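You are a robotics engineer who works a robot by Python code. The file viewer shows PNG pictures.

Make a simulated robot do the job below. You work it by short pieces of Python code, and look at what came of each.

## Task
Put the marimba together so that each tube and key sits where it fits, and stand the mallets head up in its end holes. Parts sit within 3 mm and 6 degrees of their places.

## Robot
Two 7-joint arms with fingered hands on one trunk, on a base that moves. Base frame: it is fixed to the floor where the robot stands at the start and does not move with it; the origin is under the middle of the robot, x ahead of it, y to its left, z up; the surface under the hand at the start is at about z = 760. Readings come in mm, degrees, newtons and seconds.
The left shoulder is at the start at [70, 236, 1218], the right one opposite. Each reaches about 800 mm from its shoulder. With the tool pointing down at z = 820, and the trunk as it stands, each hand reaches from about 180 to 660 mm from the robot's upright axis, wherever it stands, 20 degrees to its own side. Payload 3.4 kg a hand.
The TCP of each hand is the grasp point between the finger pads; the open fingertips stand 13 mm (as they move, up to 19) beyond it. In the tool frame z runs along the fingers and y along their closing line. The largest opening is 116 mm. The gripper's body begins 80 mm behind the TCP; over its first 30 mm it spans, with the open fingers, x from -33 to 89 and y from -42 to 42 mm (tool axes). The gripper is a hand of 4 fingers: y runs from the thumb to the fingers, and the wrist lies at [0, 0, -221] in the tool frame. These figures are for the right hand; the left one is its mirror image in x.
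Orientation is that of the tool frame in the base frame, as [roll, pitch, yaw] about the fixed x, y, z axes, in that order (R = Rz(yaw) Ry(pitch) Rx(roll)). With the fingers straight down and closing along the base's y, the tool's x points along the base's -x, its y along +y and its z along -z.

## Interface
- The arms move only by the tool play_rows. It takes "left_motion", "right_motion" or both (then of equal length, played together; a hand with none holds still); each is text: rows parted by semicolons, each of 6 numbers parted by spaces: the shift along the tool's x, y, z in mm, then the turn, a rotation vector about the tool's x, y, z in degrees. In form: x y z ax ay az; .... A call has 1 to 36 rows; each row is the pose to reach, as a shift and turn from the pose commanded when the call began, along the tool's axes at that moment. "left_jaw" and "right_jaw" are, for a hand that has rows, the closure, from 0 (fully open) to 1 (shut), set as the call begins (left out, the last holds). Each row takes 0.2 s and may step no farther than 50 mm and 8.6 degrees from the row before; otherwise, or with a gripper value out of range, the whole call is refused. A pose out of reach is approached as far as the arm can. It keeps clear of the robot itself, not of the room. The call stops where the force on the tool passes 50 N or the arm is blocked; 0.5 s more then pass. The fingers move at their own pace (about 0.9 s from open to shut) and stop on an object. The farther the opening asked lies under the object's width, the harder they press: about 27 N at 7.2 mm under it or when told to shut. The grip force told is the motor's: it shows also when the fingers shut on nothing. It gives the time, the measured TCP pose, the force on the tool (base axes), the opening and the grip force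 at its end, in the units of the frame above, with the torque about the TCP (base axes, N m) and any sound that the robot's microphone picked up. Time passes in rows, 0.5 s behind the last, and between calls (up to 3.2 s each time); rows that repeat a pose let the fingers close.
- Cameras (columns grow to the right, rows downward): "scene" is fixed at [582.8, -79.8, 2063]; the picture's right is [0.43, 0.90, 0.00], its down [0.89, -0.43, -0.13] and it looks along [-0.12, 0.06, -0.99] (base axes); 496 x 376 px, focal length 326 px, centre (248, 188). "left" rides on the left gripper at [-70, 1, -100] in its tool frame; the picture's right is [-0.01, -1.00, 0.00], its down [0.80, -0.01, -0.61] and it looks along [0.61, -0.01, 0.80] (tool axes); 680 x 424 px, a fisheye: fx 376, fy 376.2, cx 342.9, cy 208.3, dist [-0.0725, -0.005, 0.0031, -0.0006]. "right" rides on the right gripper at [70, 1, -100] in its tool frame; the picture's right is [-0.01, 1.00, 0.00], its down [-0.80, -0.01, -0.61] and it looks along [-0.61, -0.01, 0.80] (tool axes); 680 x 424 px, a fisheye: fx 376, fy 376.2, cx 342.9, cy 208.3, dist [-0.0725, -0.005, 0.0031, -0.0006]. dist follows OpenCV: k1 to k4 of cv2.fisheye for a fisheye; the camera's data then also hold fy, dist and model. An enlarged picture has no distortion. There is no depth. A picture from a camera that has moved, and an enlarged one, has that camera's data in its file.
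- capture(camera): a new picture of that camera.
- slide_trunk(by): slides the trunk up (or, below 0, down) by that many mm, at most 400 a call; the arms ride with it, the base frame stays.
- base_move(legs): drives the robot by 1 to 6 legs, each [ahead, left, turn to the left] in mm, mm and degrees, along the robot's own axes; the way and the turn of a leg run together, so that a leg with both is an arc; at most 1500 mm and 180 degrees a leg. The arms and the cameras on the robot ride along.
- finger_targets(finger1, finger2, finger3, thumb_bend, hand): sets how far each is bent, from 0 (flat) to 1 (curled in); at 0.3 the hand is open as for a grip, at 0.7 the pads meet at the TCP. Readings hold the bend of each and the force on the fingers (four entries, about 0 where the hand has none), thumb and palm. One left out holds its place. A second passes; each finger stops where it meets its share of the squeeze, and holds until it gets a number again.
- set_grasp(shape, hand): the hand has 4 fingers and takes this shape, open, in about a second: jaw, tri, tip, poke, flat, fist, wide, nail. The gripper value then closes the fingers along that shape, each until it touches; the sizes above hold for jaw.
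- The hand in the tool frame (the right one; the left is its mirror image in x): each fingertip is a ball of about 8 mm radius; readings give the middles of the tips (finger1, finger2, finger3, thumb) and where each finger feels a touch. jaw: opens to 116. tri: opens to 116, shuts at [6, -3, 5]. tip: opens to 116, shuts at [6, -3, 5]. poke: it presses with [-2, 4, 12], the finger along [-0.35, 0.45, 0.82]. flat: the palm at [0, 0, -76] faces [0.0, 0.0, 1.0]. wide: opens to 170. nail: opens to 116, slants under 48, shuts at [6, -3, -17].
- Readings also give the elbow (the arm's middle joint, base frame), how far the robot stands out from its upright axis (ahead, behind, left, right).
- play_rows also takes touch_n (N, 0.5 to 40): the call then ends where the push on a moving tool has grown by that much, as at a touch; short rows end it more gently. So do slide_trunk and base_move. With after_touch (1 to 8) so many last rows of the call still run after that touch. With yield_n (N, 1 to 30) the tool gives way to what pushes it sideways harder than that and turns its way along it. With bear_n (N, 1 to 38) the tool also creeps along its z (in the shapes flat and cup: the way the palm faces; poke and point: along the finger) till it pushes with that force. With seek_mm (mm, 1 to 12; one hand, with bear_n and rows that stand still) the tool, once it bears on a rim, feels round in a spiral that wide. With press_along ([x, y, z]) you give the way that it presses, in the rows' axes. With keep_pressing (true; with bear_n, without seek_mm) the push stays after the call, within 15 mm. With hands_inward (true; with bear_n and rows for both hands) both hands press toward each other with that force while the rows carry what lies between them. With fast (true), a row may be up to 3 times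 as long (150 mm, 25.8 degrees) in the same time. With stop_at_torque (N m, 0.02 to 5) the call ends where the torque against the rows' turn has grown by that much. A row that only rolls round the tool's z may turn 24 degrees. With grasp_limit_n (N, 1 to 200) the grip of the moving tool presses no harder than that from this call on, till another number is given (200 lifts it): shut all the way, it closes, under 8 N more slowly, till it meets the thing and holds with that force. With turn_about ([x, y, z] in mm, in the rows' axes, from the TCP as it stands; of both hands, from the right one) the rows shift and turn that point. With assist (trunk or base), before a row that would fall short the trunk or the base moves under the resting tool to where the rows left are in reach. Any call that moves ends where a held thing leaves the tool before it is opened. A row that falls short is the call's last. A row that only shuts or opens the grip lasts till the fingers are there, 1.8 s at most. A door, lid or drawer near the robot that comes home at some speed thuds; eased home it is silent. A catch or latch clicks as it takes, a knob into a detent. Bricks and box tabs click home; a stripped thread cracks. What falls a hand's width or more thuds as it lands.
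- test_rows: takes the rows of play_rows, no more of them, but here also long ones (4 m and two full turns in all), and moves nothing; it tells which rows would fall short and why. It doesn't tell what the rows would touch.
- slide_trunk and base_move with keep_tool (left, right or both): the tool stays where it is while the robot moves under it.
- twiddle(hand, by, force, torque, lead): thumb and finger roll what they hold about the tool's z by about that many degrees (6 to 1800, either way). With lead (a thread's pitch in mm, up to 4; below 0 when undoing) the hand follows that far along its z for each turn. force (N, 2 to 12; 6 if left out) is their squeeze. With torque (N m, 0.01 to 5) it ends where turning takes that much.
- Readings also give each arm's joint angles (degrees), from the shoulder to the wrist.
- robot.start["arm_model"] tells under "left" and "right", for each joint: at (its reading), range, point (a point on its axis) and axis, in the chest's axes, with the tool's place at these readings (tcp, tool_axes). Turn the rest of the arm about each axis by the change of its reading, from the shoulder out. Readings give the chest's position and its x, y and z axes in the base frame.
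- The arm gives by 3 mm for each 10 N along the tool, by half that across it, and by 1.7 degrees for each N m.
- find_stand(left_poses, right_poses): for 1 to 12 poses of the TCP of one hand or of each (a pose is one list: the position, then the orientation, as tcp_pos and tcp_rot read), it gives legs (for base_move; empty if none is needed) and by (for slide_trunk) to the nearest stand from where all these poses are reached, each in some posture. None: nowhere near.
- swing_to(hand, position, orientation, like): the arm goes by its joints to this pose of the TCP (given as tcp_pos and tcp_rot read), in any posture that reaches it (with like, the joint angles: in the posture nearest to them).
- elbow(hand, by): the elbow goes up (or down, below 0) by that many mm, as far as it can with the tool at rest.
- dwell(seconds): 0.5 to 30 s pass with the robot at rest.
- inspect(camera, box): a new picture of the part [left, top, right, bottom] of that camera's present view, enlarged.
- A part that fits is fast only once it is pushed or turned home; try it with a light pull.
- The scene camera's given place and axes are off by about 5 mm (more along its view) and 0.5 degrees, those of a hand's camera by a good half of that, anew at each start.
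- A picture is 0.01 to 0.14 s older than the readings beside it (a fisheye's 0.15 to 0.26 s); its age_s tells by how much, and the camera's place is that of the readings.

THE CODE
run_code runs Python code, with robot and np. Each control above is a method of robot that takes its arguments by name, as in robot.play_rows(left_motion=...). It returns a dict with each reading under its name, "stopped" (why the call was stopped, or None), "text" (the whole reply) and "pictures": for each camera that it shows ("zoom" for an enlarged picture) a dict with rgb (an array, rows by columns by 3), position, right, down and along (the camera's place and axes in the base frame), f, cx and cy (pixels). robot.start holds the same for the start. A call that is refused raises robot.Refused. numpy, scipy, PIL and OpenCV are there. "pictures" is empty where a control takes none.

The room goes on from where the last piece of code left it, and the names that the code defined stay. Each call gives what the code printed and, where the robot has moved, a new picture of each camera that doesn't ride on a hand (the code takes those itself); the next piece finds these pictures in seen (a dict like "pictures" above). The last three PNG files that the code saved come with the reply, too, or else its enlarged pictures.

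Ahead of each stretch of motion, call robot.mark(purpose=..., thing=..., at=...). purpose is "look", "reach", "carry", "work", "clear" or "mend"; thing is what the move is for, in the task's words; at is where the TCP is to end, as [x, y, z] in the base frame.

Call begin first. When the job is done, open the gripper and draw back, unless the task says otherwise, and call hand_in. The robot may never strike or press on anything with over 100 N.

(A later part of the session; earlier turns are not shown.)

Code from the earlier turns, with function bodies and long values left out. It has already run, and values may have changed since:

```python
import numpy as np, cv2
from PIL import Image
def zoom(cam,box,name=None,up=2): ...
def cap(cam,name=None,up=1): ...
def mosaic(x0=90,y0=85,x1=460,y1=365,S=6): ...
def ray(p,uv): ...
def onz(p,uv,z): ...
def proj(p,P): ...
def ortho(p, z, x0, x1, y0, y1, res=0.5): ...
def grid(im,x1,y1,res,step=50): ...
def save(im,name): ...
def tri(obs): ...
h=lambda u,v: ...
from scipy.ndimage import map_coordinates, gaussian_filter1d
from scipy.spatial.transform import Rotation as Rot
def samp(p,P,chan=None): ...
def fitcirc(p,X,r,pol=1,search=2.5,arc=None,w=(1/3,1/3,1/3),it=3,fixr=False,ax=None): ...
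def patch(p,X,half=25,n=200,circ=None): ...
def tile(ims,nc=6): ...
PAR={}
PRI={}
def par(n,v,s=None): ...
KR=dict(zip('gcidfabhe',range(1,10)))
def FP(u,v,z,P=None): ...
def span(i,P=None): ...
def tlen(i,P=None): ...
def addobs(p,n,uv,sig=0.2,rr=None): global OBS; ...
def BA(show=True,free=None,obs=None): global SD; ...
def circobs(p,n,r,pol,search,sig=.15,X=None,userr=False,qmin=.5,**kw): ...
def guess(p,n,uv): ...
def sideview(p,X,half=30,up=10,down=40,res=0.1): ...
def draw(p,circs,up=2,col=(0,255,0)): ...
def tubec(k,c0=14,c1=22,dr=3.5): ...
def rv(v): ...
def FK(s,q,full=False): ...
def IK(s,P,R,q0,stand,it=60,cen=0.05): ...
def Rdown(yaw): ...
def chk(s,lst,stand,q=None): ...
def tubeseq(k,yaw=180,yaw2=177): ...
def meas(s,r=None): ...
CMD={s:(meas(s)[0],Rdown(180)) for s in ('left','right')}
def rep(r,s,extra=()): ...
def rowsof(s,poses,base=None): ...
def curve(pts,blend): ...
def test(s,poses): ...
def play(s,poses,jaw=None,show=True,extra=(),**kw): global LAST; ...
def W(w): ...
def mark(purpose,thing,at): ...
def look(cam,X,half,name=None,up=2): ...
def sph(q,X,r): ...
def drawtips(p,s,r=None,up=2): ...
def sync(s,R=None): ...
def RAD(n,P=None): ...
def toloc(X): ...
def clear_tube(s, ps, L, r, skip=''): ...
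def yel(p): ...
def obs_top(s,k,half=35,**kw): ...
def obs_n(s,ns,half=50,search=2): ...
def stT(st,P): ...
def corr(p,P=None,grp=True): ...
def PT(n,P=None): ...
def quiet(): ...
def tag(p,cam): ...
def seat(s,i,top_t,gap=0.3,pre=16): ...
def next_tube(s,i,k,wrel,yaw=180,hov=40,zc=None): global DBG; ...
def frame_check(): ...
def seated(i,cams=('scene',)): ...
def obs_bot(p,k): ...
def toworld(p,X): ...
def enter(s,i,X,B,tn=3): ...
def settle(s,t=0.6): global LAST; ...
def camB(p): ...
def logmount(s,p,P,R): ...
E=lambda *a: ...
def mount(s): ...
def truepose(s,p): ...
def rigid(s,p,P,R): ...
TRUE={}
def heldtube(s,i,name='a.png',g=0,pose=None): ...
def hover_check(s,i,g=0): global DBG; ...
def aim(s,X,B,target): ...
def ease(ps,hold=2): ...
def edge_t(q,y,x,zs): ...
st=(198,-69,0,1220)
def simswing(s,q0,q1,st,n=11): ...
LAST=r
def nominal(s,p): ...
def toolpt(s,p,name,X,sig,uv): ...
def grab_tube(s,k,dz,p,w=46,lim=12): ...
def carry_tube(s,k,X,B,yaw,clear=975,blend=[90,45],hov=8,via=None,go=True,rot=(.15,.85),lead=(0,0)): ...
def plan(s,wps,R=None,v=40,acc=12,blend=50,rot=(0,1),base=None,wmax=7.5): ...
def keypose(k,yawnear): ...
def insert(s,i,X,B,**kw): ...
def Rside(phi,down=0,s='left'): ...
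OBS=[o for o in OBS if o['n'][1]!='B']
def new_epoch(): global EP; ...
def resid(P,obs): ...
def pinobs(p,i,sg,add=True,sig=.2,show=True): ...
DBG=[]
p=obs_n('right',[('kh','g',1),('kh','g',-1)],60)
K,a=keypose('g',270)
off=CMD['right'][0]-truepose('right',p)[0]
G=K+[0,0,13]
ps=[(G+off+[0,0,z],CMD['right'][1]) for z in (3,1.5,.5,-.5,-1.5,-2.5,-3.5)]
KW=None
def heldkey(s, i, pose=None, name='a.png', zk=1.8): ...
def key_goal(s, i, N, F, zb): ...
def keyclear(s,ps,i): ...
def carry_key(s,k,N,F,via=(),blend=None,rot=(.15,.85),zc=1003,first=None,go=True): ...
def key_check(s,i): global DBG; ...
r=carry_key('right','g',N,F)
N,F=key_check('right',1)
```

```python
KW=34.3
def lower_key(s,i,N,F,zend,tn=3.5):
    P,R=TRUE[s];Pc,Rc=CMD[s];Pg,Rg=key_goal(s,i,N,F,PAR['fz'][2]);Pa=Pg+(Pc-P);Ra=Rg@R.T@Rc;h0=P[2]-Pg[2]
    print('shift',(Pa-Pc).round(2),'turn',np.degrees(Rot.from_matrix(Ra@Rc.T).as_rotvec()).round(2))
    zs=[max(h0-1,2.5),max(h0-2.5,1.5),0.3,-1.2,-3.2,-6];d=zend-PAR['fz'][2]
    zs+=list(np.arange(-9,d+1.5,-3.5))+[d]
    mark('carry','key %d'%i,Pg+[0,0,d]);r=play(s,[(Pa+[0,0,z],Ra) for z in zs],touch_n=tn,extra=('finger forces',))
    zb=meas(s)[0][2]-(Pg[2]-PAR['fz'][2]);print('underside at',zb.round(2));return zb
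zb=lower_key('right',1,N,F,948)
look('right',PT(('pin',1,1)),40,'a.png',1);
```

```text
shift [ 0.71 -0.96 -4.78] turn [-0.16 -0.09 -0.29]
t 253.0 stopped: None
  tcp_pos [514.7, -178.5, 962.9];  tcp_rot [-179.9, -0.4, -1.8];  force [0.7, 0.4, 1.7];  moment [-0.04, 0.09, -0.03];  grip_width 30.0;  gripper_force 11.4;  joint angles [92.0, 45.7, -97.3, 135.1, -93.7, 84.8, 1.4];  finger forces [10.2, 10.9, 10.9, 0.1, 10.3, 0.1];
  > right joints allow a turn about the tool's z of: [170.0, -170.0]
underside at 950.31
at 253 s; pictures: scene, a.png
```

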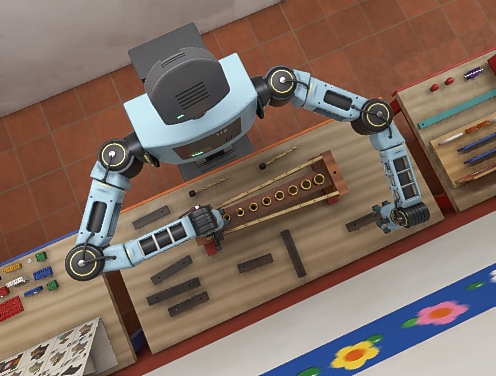

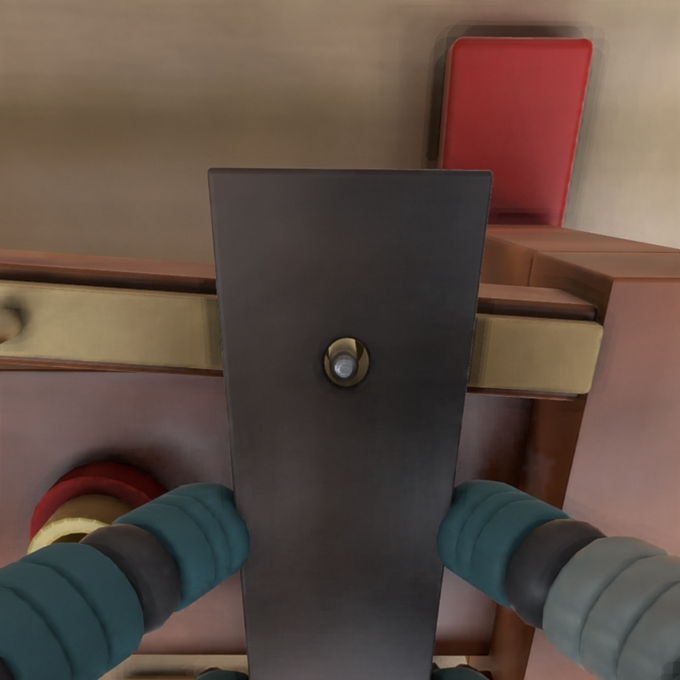

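```python
def release_key(s,i,w):
    mark('clear','key %d'%i,CMD[s][0]+[0,0,35]);return play(s,[CMD[s]],jaw=W(w),extra=('finger forces',))
def goto_key(s,k,yawnear,via=(),blend=None,rot=(.15,.85),zc=1005,last=None,go=True):
    K,a=keypose(k,yawnear);P0=CMD[s][0];H=K+[0,0,33]
    wps=[np.r_[P0[:2],zc]]+[np.r_[v,zc] for v in via]+([np.r_[K[:2],zc]] if last is None else [np.r_[last,zc],H+[0,0,40]])+[H]
    bl=blend or [25]+[100]*len(via)+([70] if last is None else [70,35])
    ps=ease(plan(s,wps,R=Rdown(a),blend=bl,rot=rot,wmax=8,acc=11));print(len(ps));t=test(s,ps)
    if not go: return ps
    assert 'every row is in reach' in t['text']
    mark('reach','key %d'%KR[k],K+[0,0,13]);r=play(s,ps);return see_key(s,k)
def see_key(s,k):
    global DBG
    DBG=[];n0=len(OBS);p=look(s,np.r_[PAR['K'+k][:2],771],80);logmount(s,p,*meas(s));PRI[p['grp']]=(np.zeros(6),np.array([.9]*3+[.13]*3))
    for e in (1,-1):
        n=('kh',k,e);d,rr,ql=circobs(look(s,PT(n),25),n,3.1,1,2.5,qmin=.55);print(n,d[:2].round(2),round(rr,2),round(ql,2),end='; ')
    BA(False);print('true-cmd',(truepose(s,p)[0]-CMD[s][0]).round(2));Image.fromarray(p['rgb']).save('a.png')
    assert len(OBS)>n0
    return p
def keys_check(ii):
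    for i in ii:
        out=[]
        p=look('scene',FP(50*(i-5),0,961),165);q=corr(p)
        for sg in (1,-1):
            X=FP(50*(i-5),sg*span(i)/2,961);Y,rr,ql=fitcirc(q,X,3.1,0,1.2);out.append(((Y-X)[:2].round(1).tolist(),round(float(ql),2)))
        print('key',i,out)
r=release_key('right',1,42)
p=goto_key('right','c',270)
frame_check();zoom('scene',[185,185,265,255],'b.png');
```

```text
t 253.9 stopped: None
  tcp_pos [515.0, -178.6, 962.0];  tcp_rot [-179.9, -0.4, -1.9];  force [0.0, -0.2, 0.7];  moment [0.0, -0.01, -0.01];  grip_width 41.9;  gripper_force 0.1;  joint angles [91.9, 45.6, -97.4, 135.1, -93.9, 84.7, 1.5];  finger forces [0.0, 0.0, 0.1, 0.0, 0.0, 0.0];
  > right joints allow a turn about the tool's z of: [170.0, -170.0]
25
test: every row is in reach
right fingertips at the last pose, as now bent (base frame): [[683.0, -126.0, 789.0], [687.0, -88.0, 791.0], [745.0, -94.0, 791.0], [740.0, -132.0, 791.0]]
t 259.6 stopped: None
  tcp_pos [714.3, -109.1, 793.0];  tcp_rot [-179.7, 0.0, -96.4];  force [-0.6, -0.2, -1.1];  moment [0.0, -0.01, -0.03];  grip_width 42.6;  gripper_force 0.0;  joint angles [73.1, 10.4, -102.5, 62.5, -98.6, 68.5, 62.0];
  > right joints allow a turn about the tool's z of: [110.0, -230.0]
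('kh', 'c', 1) [-1.19  0.25] 3.19 1.0; ('kh', 'c', -1) [-1.33 -0.87] 3.26 0.94; true-cmd [-0.66  1.74 -0.29]
frame [([0.01, -0.05], np.float64(0.99)), ([-0.1, -0.01], np.float64(1.0))]
at 260 s; pictures: scene, a.png, b.png
```

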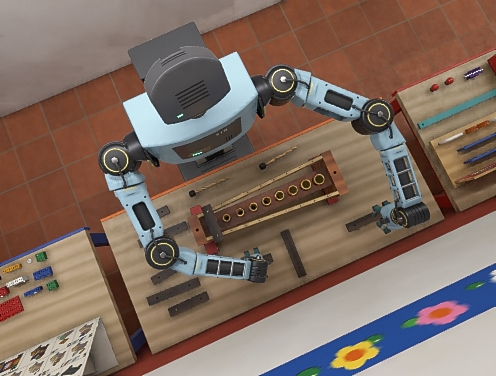

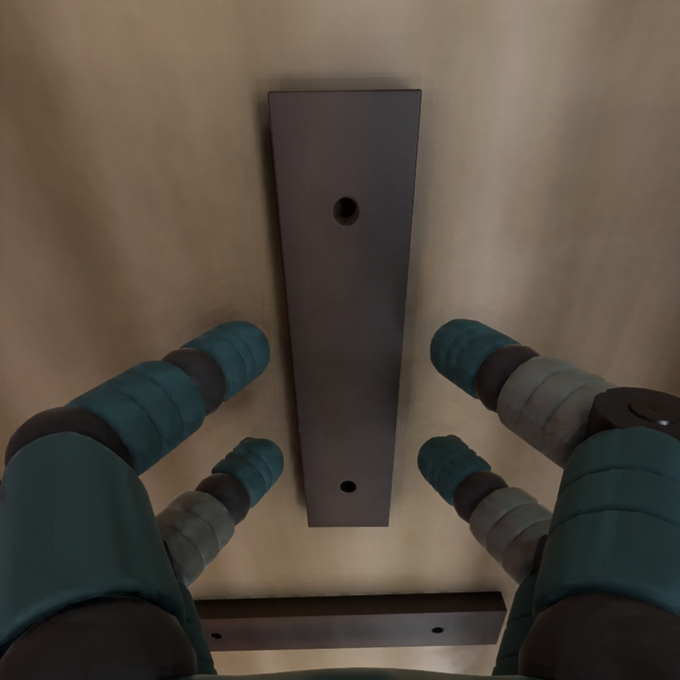

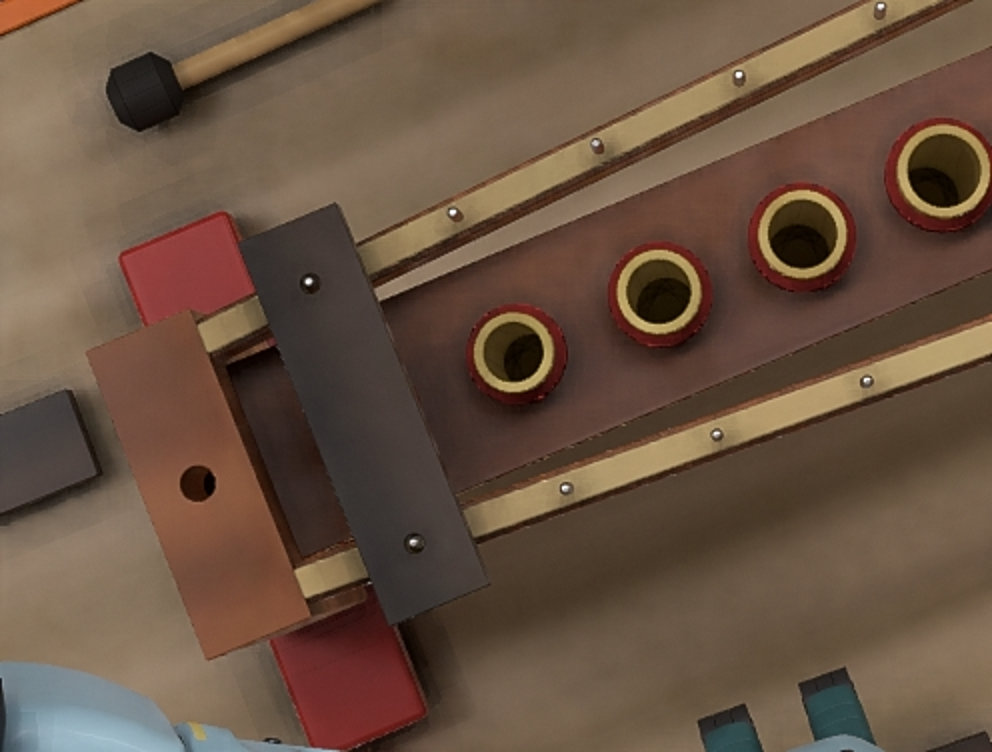

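```python
def grab_key(s,k,p,yawnear,w=46):
    K,a=keypose(k,yawnear);P,R=truepose(s,p);Pc,Rc=CMD[s];G=K+[0,0,12.6];Rg=Rdown(a);Ra=Rg@R.T@Rc;Pa=G+(Pc-P);h0=P[2]-G[2]
    zs=[z for z in (h0-4,h0-9,h0-14) if z>4.5]+[3,1.3,0,-1.2,-2.4]
    mark('reach','key %d'%KR[k],G);r=play(s,[(Pa+[0,0,z],Ra) for z in zs],jaw=W(w),touch_n=2.2,show=False);e=meas(s)[0]-G;print('at',e.round(2),bool(r['stopped']),r[s+'_force'])
    assert e[2]<2.3
    r=play(s,[(CMD[s][0]+[0,0,.2 if r['stopped'] else .8],CMD[s][1])]*6,jaw=1.0,grasp_limit_n=12,extra=('fingertips','finger forces'));print(r.get(s+'_touch'))
    if min(np.array(r[s+'_finger forces'])[[0,1,2,4]])<5: r=settle(s,.5)
    assert min(np.array(r[s+'_finger forces'])[[0,1,2,4]])>4
    global KW;kw=KW;KW=None
    try: return heldkey(s,KR[k])
    finally: KW=kw
def key_check(s,i):
    global DBG
    DBG=[];got=[];pp=look(s,PT(('pin',i,1)),105);logmount(s,pp,*meas(s));PRI[pp['grp']]=(np.zeros(6),np.array([.9]*3+[.13]*3))
    pics={j:look(s,PT(('pin',j,1)),30) for j in range(max(1,i-2),min(9,i+2)+1) if j!=i}
    for it in range(2):
        DBG=[];got=[(j,pinobs(p,j,1,sig=.12 if abs(j-i)==1 else .25)) for j,p in pics.items()]
        print(got);BA(False)
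    save(tile(DBG,4),'b.png')
    P,R=truepose(s,pp);N,F=heldkey(s,i,pose=(P,R))
    for X,sg in ((N,1),(F,-1)): print(' hole bottom - pin tip',(P+R@(X+[0,0,11.2])-PT(('pin',i,sg))).round(2))
    print(' fr',PAR['fr'].round(2),'true-cmd',(P-CMD[s][0]).round(2),'true-read',(P-meas(s)[0]).round(2));return N,F
N,F=grab_key('right','c',p,270)
r=carry_key('right','c',N,F)
N,F=key_check('right',2)
```

```text
at [-0.65 -1.13 -0.38] False [-0.8, 0.3, 1.8]
t 262.9 stopped: None
  tcp_pos [714.3, -112.6, 772.8];  tcp_rot [179.7, 0.2, -96.4];  force [-0.4, 0.1, 1.8];  moment [0.0, -0.01, 0.0];  grip_width 31.1;  gripper_force 12.1;  joint angles [70.7, 8.8, -102.8, 58.2, -98.6, 66.8, 59.7];  fingertips [[19.2, 22.7, 4.1], [-19.3, 22.0, 4.0], [-18.9, -21.9, 4.1], [19.8, -21.5, 4.2]];  finger forces [11.0, 10.7, 11.4, 0.0, 10.2, 0.1];
  > right joints allow a turn about the tool's z of: [110.0, -230.0]
[[18.7, 18.7, 4.7], [-18.3, 16.8, 3.9], [-17.8, -18.2, 5.1], [19.6, -17.2, 3.9]]
 hole [45.44  1.07  1.8 ] r 3.28 q 0.97; hole [-48.77   0.13   1.8 ] r 3.19 q 0.96;
 edges -17.32 17.04 w 34.36 near [45.44  1.07  1.8 ] far [-48.08   0.13   1.18] pitch -0.38
26 clear 19.2
test: every row is in reach
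right fingertips at the last pose, as now bent (base frame): [[536.0, -152.0, 981.0], [498.0, -149.0, 981.0], [499.0, -105.0, 981.0], [537.0, -107.0, 981.0]]
t 268.2 stopped: None
  tcp_pos [519.1, -128.6, 985.5];  tcp_rot [-179.7, -0.4, -2.5];  force [-0.1, 0.1, -0.2];  moment [0.03, 0.01, 0.0];  grip_width 31.1;  gripper_force 11.8;  joint angles [93.0, 33.7, -93.6, 128.5, -89.8, 86.7, 7.3];  fingertips [[19.2, 22.7, 4.1], [-19.3, 22.0, 4.0], [-18.9, -21.9, 4.1], [19.8, -21.5, 4.2]];  finger forces [9.8, 10.3, 10.3, 0.0, 9.7, 0.1];
  > right joints allow a turn about the tool's z of: [160.0, -170.0]
[(1, ([-0.06, -0.05], 1.0)), (3, ([-0.1, 0.08], 1.09)), (4, ([-0.25, 0.1], 1.16))]
[(1, ([0.02, 0.0], 1.0)), (3, ([-0.01, 0.02], 1.09)), (4, ([-0.08, 0.0], 1.16))]
 hole [45.31  0.92  1.8 ] r 2.97 q 0.59; hole [-48.72  -0.06   1.8 ] r 3.20 q 0.90;
 edges -17.20 17.16 w 34.36 near [45.35  0.92  1.62] far [-48.17  -0.07   1.31] pitch -0.19
 hole bottom - pin tip [-0.71  1.03  4.91]
 hole bottom - pin tip [-0.71  1.17  4.6 ]
 fr [525.1   21.55  -3.09] true-cmd [-1.19  0.97 -0.38] true-read [-1.45  1.8  -1.67]
at 268 s; pictures: scene, b.png, a.png
```

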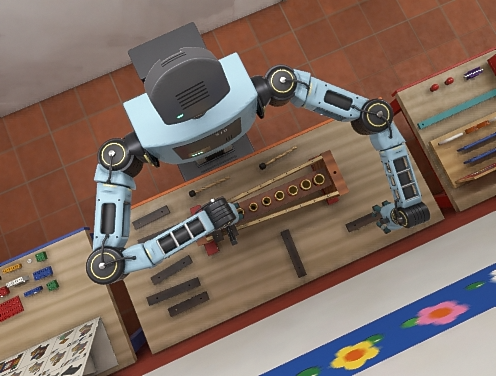

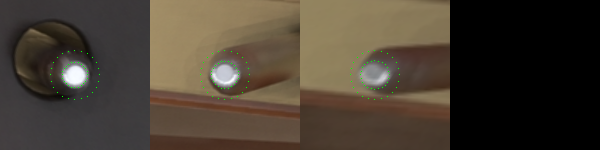

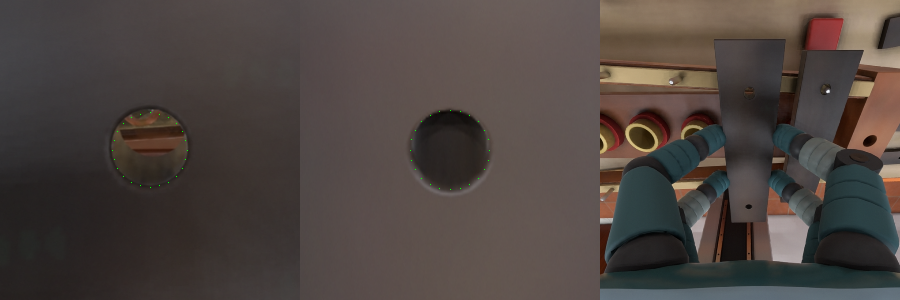

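```python
zb=lower_key('right',2,N,F,958.0)
assert zb<961.5
r=release_key('right',2,38);print(r.get('right_touch'))
look('right',PT(('hole',2))+[0,0,45],75,'a.png',1);
ps=goto_key('right','i',270,via=[(500,-330)],last=(440,-400),blend=[25,80,60,35],go=False)
```

```text
shift [ 0.79 -1.06 -4.76] turn [-0.17  0.2   0.08]
t 270.0 stopped: None
  tcp_pos [517.4, -130.5, 971.7];  tcp_rot [179.8, -0.2, -2.3];  force [0.0, 0.4, -1.0];  moment [-0.03, 0.03, -0.03];  grip_width 31.1;  gripper_force 12.1;  joint angles [91.8, 33.8, -95.1, 128.5, -91.7, 86.0, 6.9];  finger forces [10.0, 10.2, 11.0, 0.0, 9.8, 0.0];
  > right joints allow a turn about the tool's z of: [160.0, -170.0]
underside at 959.03
t 271.3 stopped: None
  tcp_pos [518.8, -129.7, 971.5];  tcp_rot [179.8, -0.2, -2.2];  force [0.0, 0.5, -1.0];  moment [0.01, 0.0, 0.01];  grip_width 38.4;  gripper_force 0.1;  joint angles [91.8, 33.7, -95.2, 128.3, -91.8, 86.0, 6.7];  finger forces [0.0, 0.2, 0.0, 0.0, 0.1, 0.0];
  > right joints allow a turn about the tool's z of: [160.0, -170.0]
None
22
test: right hand would fall short: row 8, 9, 10, 11, 12, 13, 14, 15, 16, 17, 18, 19, 20, 21, 22 (row 8: joint 4 at its end (1 is at the shoulder); short by 36.0 mm and 8.0 degrees; another posture of the arm reaches the last pose; with assist the robot looks for a place from which the rows are in reach)
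right fingertips at the last pose, as now bent (base frame): [[348.0, -426.0, 789.0], [348.0, -388.0,
at 271 s; pictures: scene, a.png
```

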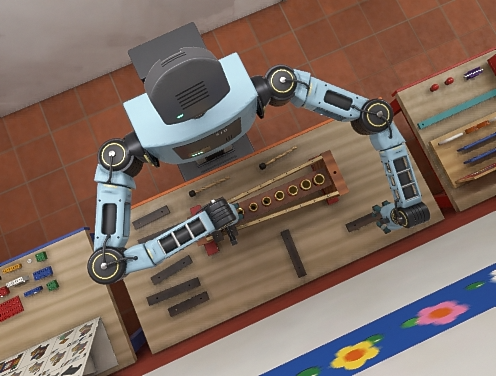

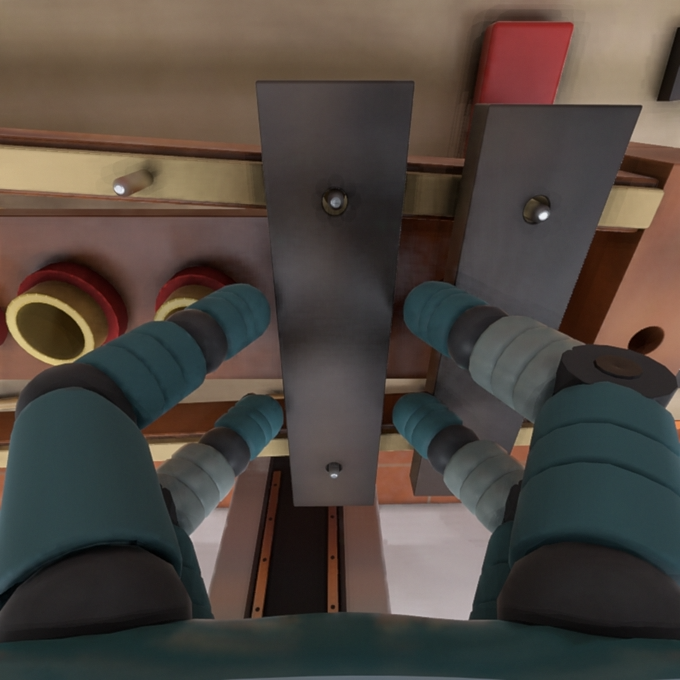

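```python
for j4 in (130,136,140,142,144):
    qq=list(LAST['right_joint angles']);qq[3]=j4;P,Q,pts,axs=FK('right',qq,True);print(j4,np.linalg.norm(pts[5]-pts[1]).round(0))
K,a=keypose('i',270);P0=CMD['right'][0];H=K+[0,0,33]
for wps,bl in (([np.r_[P0[:2],1005],[545,-300,1005],[530,-410,900],[450,-412,812],H+[0,0,6],H],[25,90,70,50,6]),):
    ps=ease(plan('right',wps,R=Rdown(a),blend=bl,rot=(.1,.7),wmax=8,acc=11));print(len(ps));t=robot.test_rows(right_motion=rowsof('right',ps));print(t['text'])
    print([int(np.linalg.norm(P+[0,0,221]-[266,-305,1220])) for P,R in ps])
chk('right',[('i',K+[0,0,13],a),('ih',H,a)],st,LAST['right_joint angles'])
```

```text
130 297.0
136 271.0
140 253.0
142 244.0
144 235.0
25
every row is in reach
right fingertips at the last pose, as now bent (base frame): [[348.0, -426.0, 789.0], [348.0, -388.0, 789.0], [400.0, -387.0, 789.0], [402.0, -425.0, 789.0]]
[309, 308, 302, 291, 283, 278, 275, 274, 275, 277, 282, 286, 289, 288, 285, 280, 273, 262, 253, 250, 252, 252, 253, 253, 253]
i        [ 374 -407  774] err 0.0 marg 8 [  49   97 -113  136 -143   48   59] elbow [ 254 -580 1215]
ih       [ 374 -407  794] err 0.0 marg 4 [  43  100 -104  140 -140   49   57] elbow [ 246 -579 1231]
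at 271 s; pictures: scene
```

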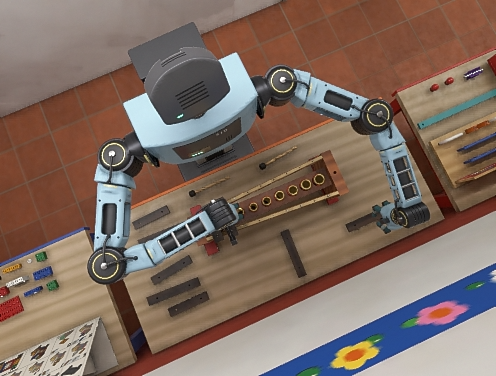

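```python
def handpts(s,w=40):
    sg=1 if s=='right' else -1;t=w/2+8;o=[]
    for x in (-29,29):
        for y,z in ((t+5,13),(t+20,-8),(t+34,-37),(42,-80),(42,-120)): o+=[(x,y,z),(x,-y,z)]
    o+=[(sg*89,y,z) for y in (-14,14) for z in (-85,-115)]+[(-sg*52,y,-100) for y in (-14,14)]
    return np.array(o,float)
def handclear(s,ps,w=40,skip0=3,skip1=0):
    pts=[CMD[s]]+ps;worst=999;hp=handpts(s,w)
    for (P0,R0),(P1,R1) in list(zip(pts[:-1],pts[1:]))[skip0:len(ps)-skip1]:
        for f in (0,.5):
            C=P0+(P1-P0)*f+hp@R0.T;u,v=toloc(C);hl=(172+u*.2)/2+2
            worst=min(worst,np.hypot(np.hypot(np.maximum(np.abs(u)-277,0),np.maximum(np.abs(v)-hl,0)),np.maximum(C[:,2]-966.4,0)).min())
    return round(worst,1)
print(handclear('right',ps))
assert handclear('right',ps)>10
mark('reach','key 3',K+[0,0,13]);r=play('right',ps);p=see_key('right','i')
frame_check();keys_check([1,2])
```

```text
7.9
Traceback (most recent call last):
  File "code88", line 16, in <module>
    assert handclear('right',ps)>10
           ^^^^^^^^^^^^^^^^^^^^^^^^
AssertionError
at 271 s; pictures: none, as the robot has not moved
```

```python
wps,bl=[np.r_[P0[:2],1008],[545,-345,1008],[530,-412,890],[450,-412,812],H+[0,0,6],H],[22,70,60,50,6]
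ps=ease(plan('right',wps,R=Rdown(a),blend=bl,rot=(.1,.7),wmax=8,acc=11));t=test('right',ps)
print([handclear('right',ps,skip0=j,skip1=len(ps)-j-1) for j in range(len(ps))])
assert handclear('right',ps)>10 and 'every row is in reach' in t['text']
mark('reach','key 3',K+[0,0,13]);r=play('right',ps);p=see_key('right','i')
frame_check();keys_check([1,2]);Image.fromarray(p['rgb']).save('a.png')
```

```text
test: every row is in reach
right fingertips at the last pose, as now bent (base frame): [[348.0, -426.0, 789.0], [348.0, -388.0, 789.0], [400.0, -387.0, 789.0], [402.0, -425.0, 789.0]]
[np.float64(0.0), np.float64(0.0), np.float64(10.5), np.float64(27.2), np.float64(28.4), np.float64(28.4), np.float64(28.4), np.float64(27.7), np.float64(25.5), np.float64(32.2), np.float64(49.0), np.float64(67.4), np.float64(84.5), np.float64(98.2), np.float64(100.9), np.float64(104.9), np.float64(106.0), np.float64(106.6), np.float64(110.8), np.float64(118.6), np.float64(124.8), np.float64(125.3), np.float64(125.5), np.float64(125.6), np.float64(125.6)]
t 276.4 stopped: None
  tcp_pos [373.2, -407.4, 793.4];  tcp_rot [180.0, 0.2, -88.4];  force [-0.1, 0.4, 0.1];  moment [-0.01, 0.0, 0.0];  grip_width 39.1;  gripper_force 0.1;  joint angles [59.3, 104.3, -118.5, 141.9, -138.4, 51.4, 51.7];
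  > right joints allow a turn about the tool's z of: [130.0, -230.0]
('kh', 'i', 1) [-0.35 -0.11] 3.32 0.77; ('kh', 'i', -1) [-0.16 -1.09] 2.59 0.62; true-cmd [-0.54  0.44 -1.28]
frame [([0.02, -0.05], np.float64(0.99)), ([-0.09, -0.01], np.float64(1.0))]
key 1 [([1.3, -0.6], 0.64), ([0.9, 0.1], 0.6)]
key 2 [([0.7, 0.8], 0.46), ([0.5, 0.2], 0.56)]
at 276 s; pictures: scene, a.png
```

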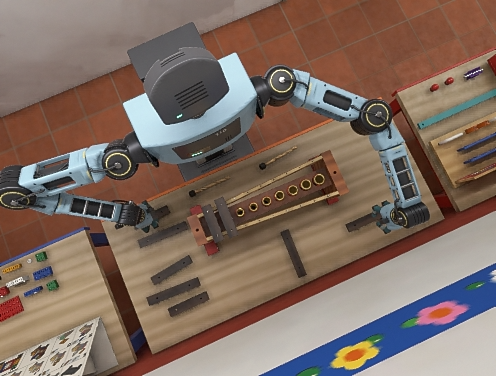

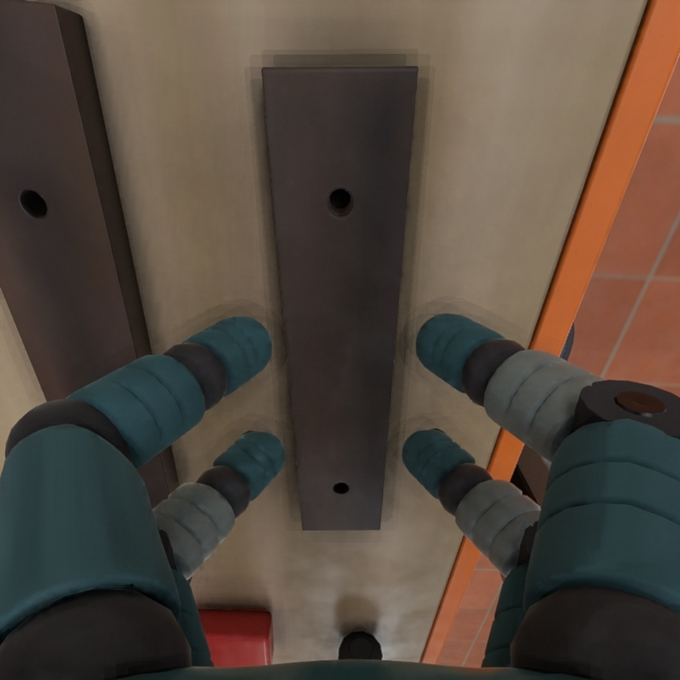

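```python
OBS=[o for o in OBS if not(o['n']==('kh','i',-1) and o['p'].get('grp')==p['grp'])];BA(False)
N,F=grab_key('right','i',p,270)
def carry_key2(s,k,N,F,wps,bl,rot,zc=1005,go=True):
    i=KR[k];Pc,Rc=CMD[s];P1,R1=key_goal(s,i,N,F,PAR['fz'][2]+5.5);P1=P1+(Pc-TRUE[s][0])*.4
    ps=[(Pc+[0,0,2],Rc)];ps+=ease(plan(s,list(wps)+[np.r_[P1[:2],zc],P1],R=R1,blend=list(bl)+[18],rot=rot,acc=9,v=36,base=ps[0],wmax=8))
    cl=keyclear(s,ps,i);hc=handclear(s,ps,32,0,7);print(len(ps),'clear',round(cl,1),hc);t=test(s,ps)
    if not go: return ps
    if 'every row is in reach' not in t['text'] or min(cl,hc)<10: raise Exception('not run')
    mark('carry','key %d'%i,key_goal(s,i,N,F,958)[0]);return play(s,ps,extra=('fingertips','finger forces'))
Pc=CMD['right'][0]
r=carry_key2('right','i',N,F,[Pc+[0,0,24],[455,-412,815],[535,-412,900],[545,-375,1008]],[14,45,55,45],(.25,.9))
N,F=key_check('right',3)
```

```text
at [ 0.82 -0.97 -0.07] True [-0.2, -0.6, 1.0]
t 280.2 stopped: None
  tcp_pos [373.5, -407.5, 775.1];  tcp_rot [179.8, 0.2, -88.9];  force [-0.1, -0.1, 0.8];  moment [-0.03, 0.08, -0.05];  grip_width 29.3;  gripper_force 12.4;  joint angles [58.4, 99.9, -120.4, 138.3, -141.2, 49.3, 55.7];  fingertips [[18.9, 23.1, 5.6], [-18.9, 23.4, 3.9], [-19.2, -22.0, 3.7], [19.3, -20.5, 3.9]];  finger forces [11.7, 10.8, 10.2, 0.1, 10.3, 0.1];
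  > right joints allow a turn about the tool's z of: [120.0, -230.0]
[[18.7, 19.1, 6.7], [-19.6, 17.7, 4.9], [-19.6, -16.3, 4.4], [19.0, -16.4, 3.6]]
 hole [48.94  1.61  1.8 ] r 3.16 q 0.78; hole [-50.79   0.28   1.8 ] r 3.39 q 0.91;
 edges -18.12 16.84 w 34.96 near [48.94  1.61  1.8 ] far [-50.08   0.28   1.18] pitch -0.36
27 clear 22.9 25.8
test: every row is in reach
right fingertips at the last pose, as now bent (base frame): [[537.0, -100.0, 979.0], [499.0, -98.0, 980.0], [501.0, -53.0, 980.0], [539.0, -56.0, 980.0]]
t 285.9 stopped: None
  tcp_pos [519.8, -74.3, 985.0];  tcp_rot [-180.0, -0.6, -2.1];  force [-0.3, 0.8, -0.1];  moment [-0.03, -0.04, -0.04];  grip_width 29.4;  gripper_force 12.3;  joint angles [87.7, 21.8, -88.7, 120.6, -92.3, 91.6, 11.0];  fingertips [[18.9, 23.1, 5.6], [-18.9, 23.4, 3.9], [-19.2, -22.0, 3.7], [19.3, -20.5, 3.9]];  finger forces [10.2, 10.3, 10.3, 0.1, 10.6, 0.0];
  > right joints allow a turn about the tool's z of: [160.0, -180.0]
[(1, ([-1.0, 0.26], 1.09)), (2, ([-0.91, 0.24], 1.02)), (4, ([-0.7, 0.95], 1.06)), (5, ([-0.6, 1.3], 1.15))]
[(1, ([0.0, 0.22], 1.08)), (2, ([-0.02, -0.06], 1.02)), (4, ([-0.02, 0.05], 1.06)), (5, ([0.02, 0.0], 1.15))]
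 hole [49.35  1.21  1.8 ] r 2.98 q 0.90; hole [-5.003e+01  5.000e-02  1.800e+00] r 3.20 q 0.98;
 edges -17.12 17.04 w 34.16 near [49.29  1.22  2.22] far [-49.74   0.05   1.54] pitch -0.39
 hole bottom - pin tip [-1.56  2.74  4.28]
 hole bottom - pin tip [-1.57  2.43  4.01]
 fr [525.04  21.57  -3.09] true-cmd [-2.69  2.39 -0.22] true-read [-1.6  -0.73 -1.34]
at 286 s; pictures: scene, b.png, a.png
```

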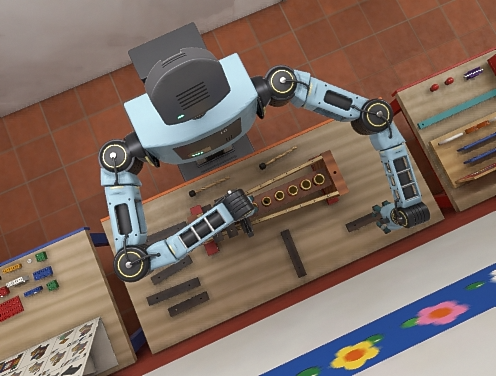

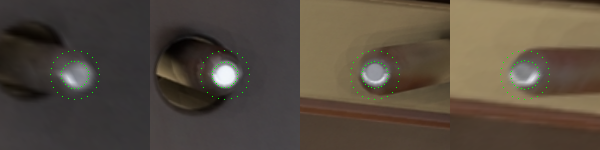

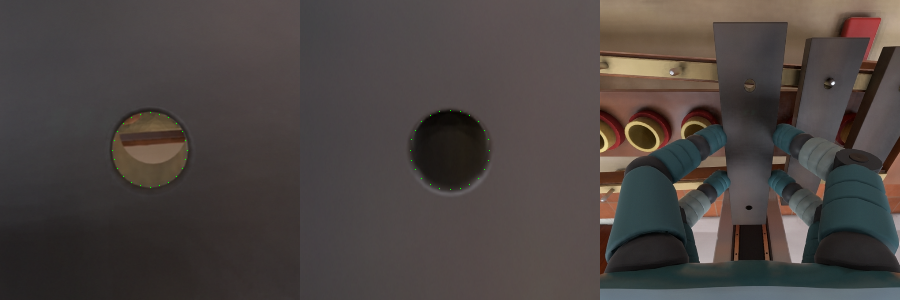

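```python
def on_pins(s,i):
    # pin tips should show inside both holes of the key that was just let go
    p=look(s,FP(50*(i-5),0,961),80);Image.fromarray(p['rgb']).save('c.png');return p
zb=lower_key('right',3,N,F,957.5)
assert zb<961.5
r=release_key('right',3,38);print(r.get('right_touch'));on_pins('right',3)
def goto_key(s,k,yawnear,wps,bl,rot=(.15,.85),zc=1008,go=True,w=38):
    K,a=keypose(k,yawnear);P0=CMD[s][0];H=K+[0,0,33]
    ps=ease(plan(s,[np.r_[P0[:2],zc]]+list(wps)+[H],R=Rdown(a),blend=[22]+list(bl),rot=rot,wmax=8,acc=11));hc=handclear(s,ps,w);print(len(ps),hc);t=test(s,ps)
    if not go: return ps
    assert 'every row is in reach' in t['text'] and hc>10
    mark('reach','key %d'%KR[k],K+[0,0,13]);r=play(s,ps);return see_key(s,k)
K,a=keypose('d',270)
p=goto_key('right','d',270,[[660,-280,1008],K+[0,0,110]],[110,55])
frame_check()
```

```text
shift [ 1.68 -2.62 -4.14] turn [ 0.15  0.15 -0.18]
t 287.7 stopped: None
  tcp_pos [520.9, -79.3, 971.7];  tcp_rot [-179.9, -0.1, -2.2];  force [0.3, 0.8, -0.9];  moment [0.03, -0.01, -0.05];  grip_width 29.1;  gripper_force 12.1;  joint angles [86.5, 22.9, -90.0, 120.6, -93.7, 90.4, 9.9];  finger forces [10.3, 10.4, 10.6, 0.0, 10.5, 0.0];
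  > right joints allow a turn about the tool's z of: [160.0, -180.0]
underside at 958.62
t 288.7 stopped: None
  tcp_pos [520.5, -78.8, 971.2];  tcp_rot [-179.9, 0.0, -2.2];  force [0.1, -0.8, 0.4];  moment [0.0, 0.01, -0.03];  grip_width 36.8;  gripper_force 0.1;  joint angles [86.4, 22.8, -90.0, 120.5, -93.8, 90.4, 10.0];  finger forces [0.0, 0.2, 0.1, 0.0, 0.1, 0.1];
  > right joints allow a turn about the tool's z of: [160.0, -180.0]
None
25 26.8
test: every row is in reach
right fingertips at the last pose, as now bent (base frame): [[714.0, -425.0, 789.0], [715.0, -387.0, 790.0], [768.0, -388.0, 789.0], [767.0, -426.0, 789.0]]
t 293.8 stopped: None
  tcp_pos [741.8, -408.6, 793.7];  tcp_rot [-179.8, 0.1, -91.5];  force [-0.3, -0.2, -0.2];  moment [0.01, 0.04, 0.0];  grip_width 38.4;  gripper_force 0.1;  joint angles [66.9, 44.7, -89.3, 63.3, -98.0, 68.5, 21.6];
  > right joints allow a turn about the tool's z of: [150.0, -190.0]
('kh', 'd', 1) [0.24 0.63] 3.23 1.0; ('kh', 'd', -1) [ 0.44 -0.76] 2.61 0.9; true-cmd [-0.34  3.26 -0.47]
frame [([0.03, -0.05], np.float64(0.99)), ([-0.1, -0.02], np.float64(1.0))]
at 294 s; pictures: scene, c.png, a.png
```

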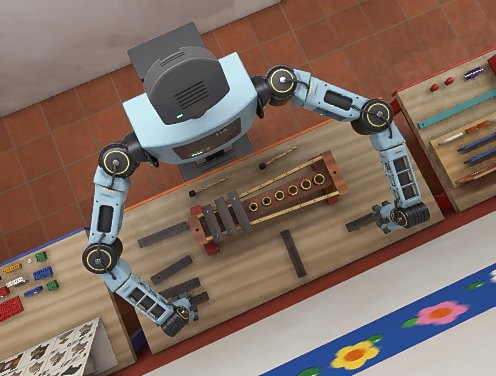

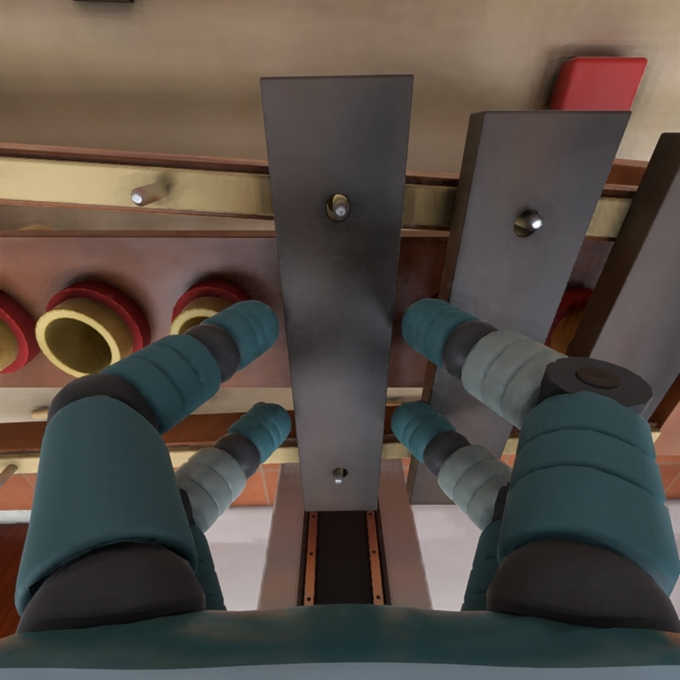

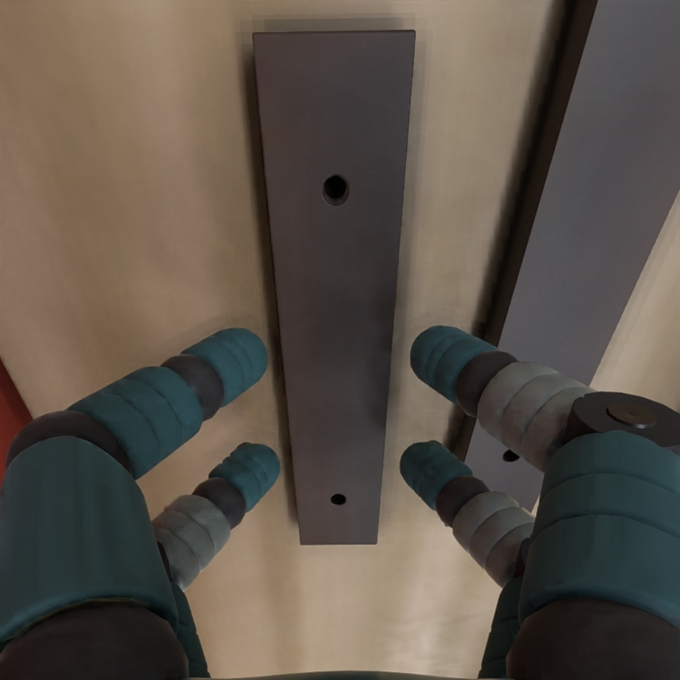

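```python
OBS=[o for o in OBS if not(o['n']==('kh','d',-1) and o['p'].get('grp')==p['grp'])];BA(False)
def see_key(s,k):
    global DBG,OBS
    DBG=[];n0=len(OBS);p=look(s,np.r_[PAR['K'+k][:2],771],80);logmount(s,p,*meas(s));PRI[p['grp']]=(np.zeros(6),np.array([.9]*3+[.13]*3))
    for e in (1,-1):
        n=('kh',k,e);m=len(OBS);d,rr,ql=circobs(look(s,PT(n),25),n,3.1,1,2.5,qmin=.55);print(n,d[:2].round(2),round(rr,2),round(ql,2),end='; ')
        if rr<2.95: OBS=OBS[:m]
    BA(False);print('true-cmd',(truepose(s,p)[0]-CMD[s][0]).round(2));Image.fromarray(p['rgb']).save('a.png')
    assert len(OBS)>n0
    return p
N,F=grab_key('right','d',p,270,w=44)
Pc=CMD['right'][0]
r=carry_key2('right','d',N,F,[Pc+[0,0,60],[680,-300,1005]],[40,110],(.15,.88))
N,F=key_check('right',4)
```

```text
at [-0.1   0.76  0.8 ] True [-0.4, -0.9, 0.2]
t 297.7 stopped: None
  tcp_pos [742.7, -410.8, 773.7];  tcp_rot [-179.9, 0.1, -91.5];  force [-0.7, 0.4, -0.3];  moment [0.0, 0.06, -0.01];  grip_width 30.0;  gripper_force 11.9;  joint angles [64.9, 42.4, -89.3, 58.7, -97.8, 66.3, 19.4];  fingertips [[19.0, 23.0, 5.2], [-19.5, 23.3, 4.0], [-18.7, -22.3, 3.0], [19.6, -20.8, 3.3]];  finger forces [11.4, 10.5, 9.7, 0.0, 10.8, 0.0];
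  > right joints allow a turn about the tool's z of: [150.0, -190.0]
[[18.9, 19.1, 5.9], [-19.1, 17.2, 4.1], [-19.2, -17.3, 4.1], [18.8, -15.6, 4.1]]
 hole [52.03  1.7   1.8 ] r 3.26 q 0.89; hole [-53.27   0.36   1.8 ] r 3.26 q 0.96;
 edges -17.08 16.92 w 34.00 near [52.03  1.7   1.8 ] far [-52.5    0.35   1.14] pitch -0.36
25 clear 20.9 25.4
test: every row is in reach
right fingertips at the last pose, as now bent (base frame): [[539.0, -52.0, 980.0], [501.0, -50.0, 981.0], [503.0, -5.0, 981.0], [540.0, -8.0, 981.0]]
t 302.9 stopped: None
  tcp_pos [520.0, -27.4, 985.3];  tcp_rot [-180.0, -0.4, -2.2];  force [-0.1, -0.4, -0.6];  moment [-0.03, 0.01, 0.01];  grip_width 29.6;  gripper_force 12.0;  joint angles [84.6, 11.6, -87.3, 111.6, -94.8, 93.6, 11.8];  fingertips [[19.0, 23.0, 5.2], [-19.5, 23.3, 4.0], [-18.7, -22.3, 3.0], [19.3, -21.6, 4.4]];  finger forces [10.1, 10.2, 10.1, 0.0, 10.2, 0.1];
  > right joints allow a turn about the tool's z of: [160.0, -180.0]
[(2, ([-0.06, -0.73], 1.14)), (3, ([0.04, -0.97], 1.05)), (5, ([0.2, -0.43], 1.09)), (6, ([0.23, -0.05], 1.16))]
[(2, ([-0.05, 0.33], 1.13)), (3, ([-0.1, -0.12], 1.04)), (5, ([0.0, 0.02], 1.08)), (6, ([0.0, 0.1], 1.16))]
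 hole [52.16  1.14  1.8 ] r 2.97 q 0.83; hole [-53.26   0.06   1.8 ] r 3.23 q 1.00;
 edges -17.08 16.84 w 33.92 near [52.02  1.16  2.94] far [-5.25e+01  5.00e-02  1.15e+00] pitch -0.98
 hole bottom - pin tip [-2.25  1.75  4.42]
 hole bottom - pin tip [-2.28  1.11  5.41]
 fr [525.06  21.54  -3.09] true-cmd [-2.07  0.11 -0.18] true-read [ 0.26  1.05 -0.67]
at 303 s; pictures: scene, b.png, a.png
```

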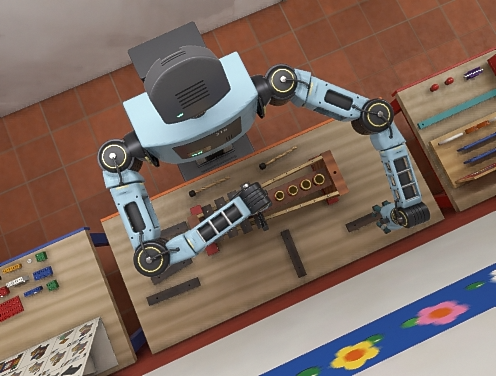

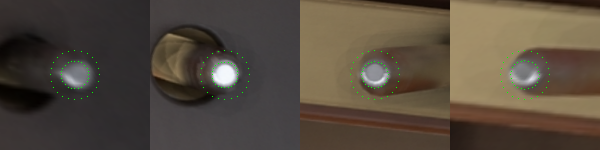

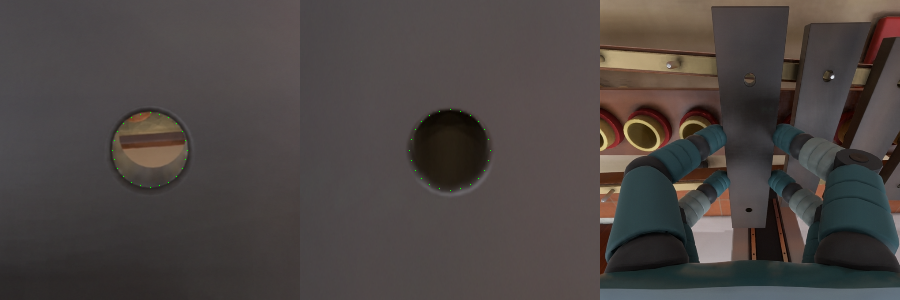

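```python
KW=None;N,F=heldkey('right',4,pose=TRUE['right'])
zb=lower_key('right',4,N,F,957.5)
assert zb<961.5
r=release_key('right',4,38);print(r.get('right_touch'));on_pins('right',4)
K,a=keypose('f',270)
p=goto_key('right','f',270,[[585,-370,1008],K+[0,0,110]],[70,45])
frame_check()
```

```text
hole [52.16  1.14  1.8 ] r 2.98 q 0.84; hole [-53.25   0.06   1.8 ] r 3.23 q 1.00;
 edges -17.08 16.84 w 33.92 near [52.16  1.14  1.8 ] far [-5.237e+01  5.000e-02  1.040e+00] pitch -0.42
shift [ 2.22 -1.45 -5.54] turn [ 0.05  0.02 -0.36]
t 304.7 stopped: None
  tcp_pos [521.8, -29.2, 970.8];  tcp_rot [-179.9, -0.4, -2.5];  force [0.3, 1.1, -0.7];  moment [0.03, 0.03, 0.01];  grip_width 29.6;  gripper_force 12.0;  joint angles [83.3, 12.3, -88.9, 111.9, -96.8, 92.0, 11.8];  finger forces [10.2, 10.1, 10.6, 0.1, 10.5, 0.0];
  > right joints allow a turn about the tool's z of: [160.0, -180.0]
underside at 958.18
t 305.7 stopped: None
  tcp_pos [521.5, -29.5, 970.8];  tcp_rot [-179.9, -0.4, -2.5];  force [0.1, 0.7, 0.0];  moment [0.01, 0.02, 0.01];  grip_width 36.6;  gripper_force 0.1;  joint angles [83.3, 12.3, -88.9, 111.9, -96.8, 92.0, 11.8];  finger forces [0.3, 0.1, 0.0, 0.0, 0.0, 0.0];
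  > right joints allow a turn about the tool's z of: [160.0, -180.0]
[[17.0, 33.4, 9.0], None, None, None]
22 28.1
test: every row is in reach
right fingertips at the last pose, as now bent (base frame): [[572.0, -438.0, 788.0], [569.0, -400.0, 789.0], [621.0, -396.0, 788.0], [624.0, -434.0, 789.0]]
t 310.9 stopped: None
  tcp_pos [597.6, -416.9, 791.7];  tcp_rot [-179.7, 0.0, -84.9];  force [0.4, -0.1, -0.1];  moment [-0.03, -0.01, 0.01];  grip_width 38.4;  gripper_force 0.0;  joint angles [61.2, 71.7, -93.5, 104.1, -107.9, 62.5, 32.0];
  > right joints allow a turn about the tool's z of: [140.0, -200.0]
('kh', 'f', 1) [1.25 0.55] 3.14 0.97; ('kh', 'f', -1) [ 1.28 -0.39] 2.66 0.69; true-cmd [-0.18 -1.66 -1.14]
frame [([0.04, -0.04], np.float64(0.99)), ([-0.1, -0.01], np.float64(0.99))]
at 311 s; pictures: scene, c.png, a.png
```

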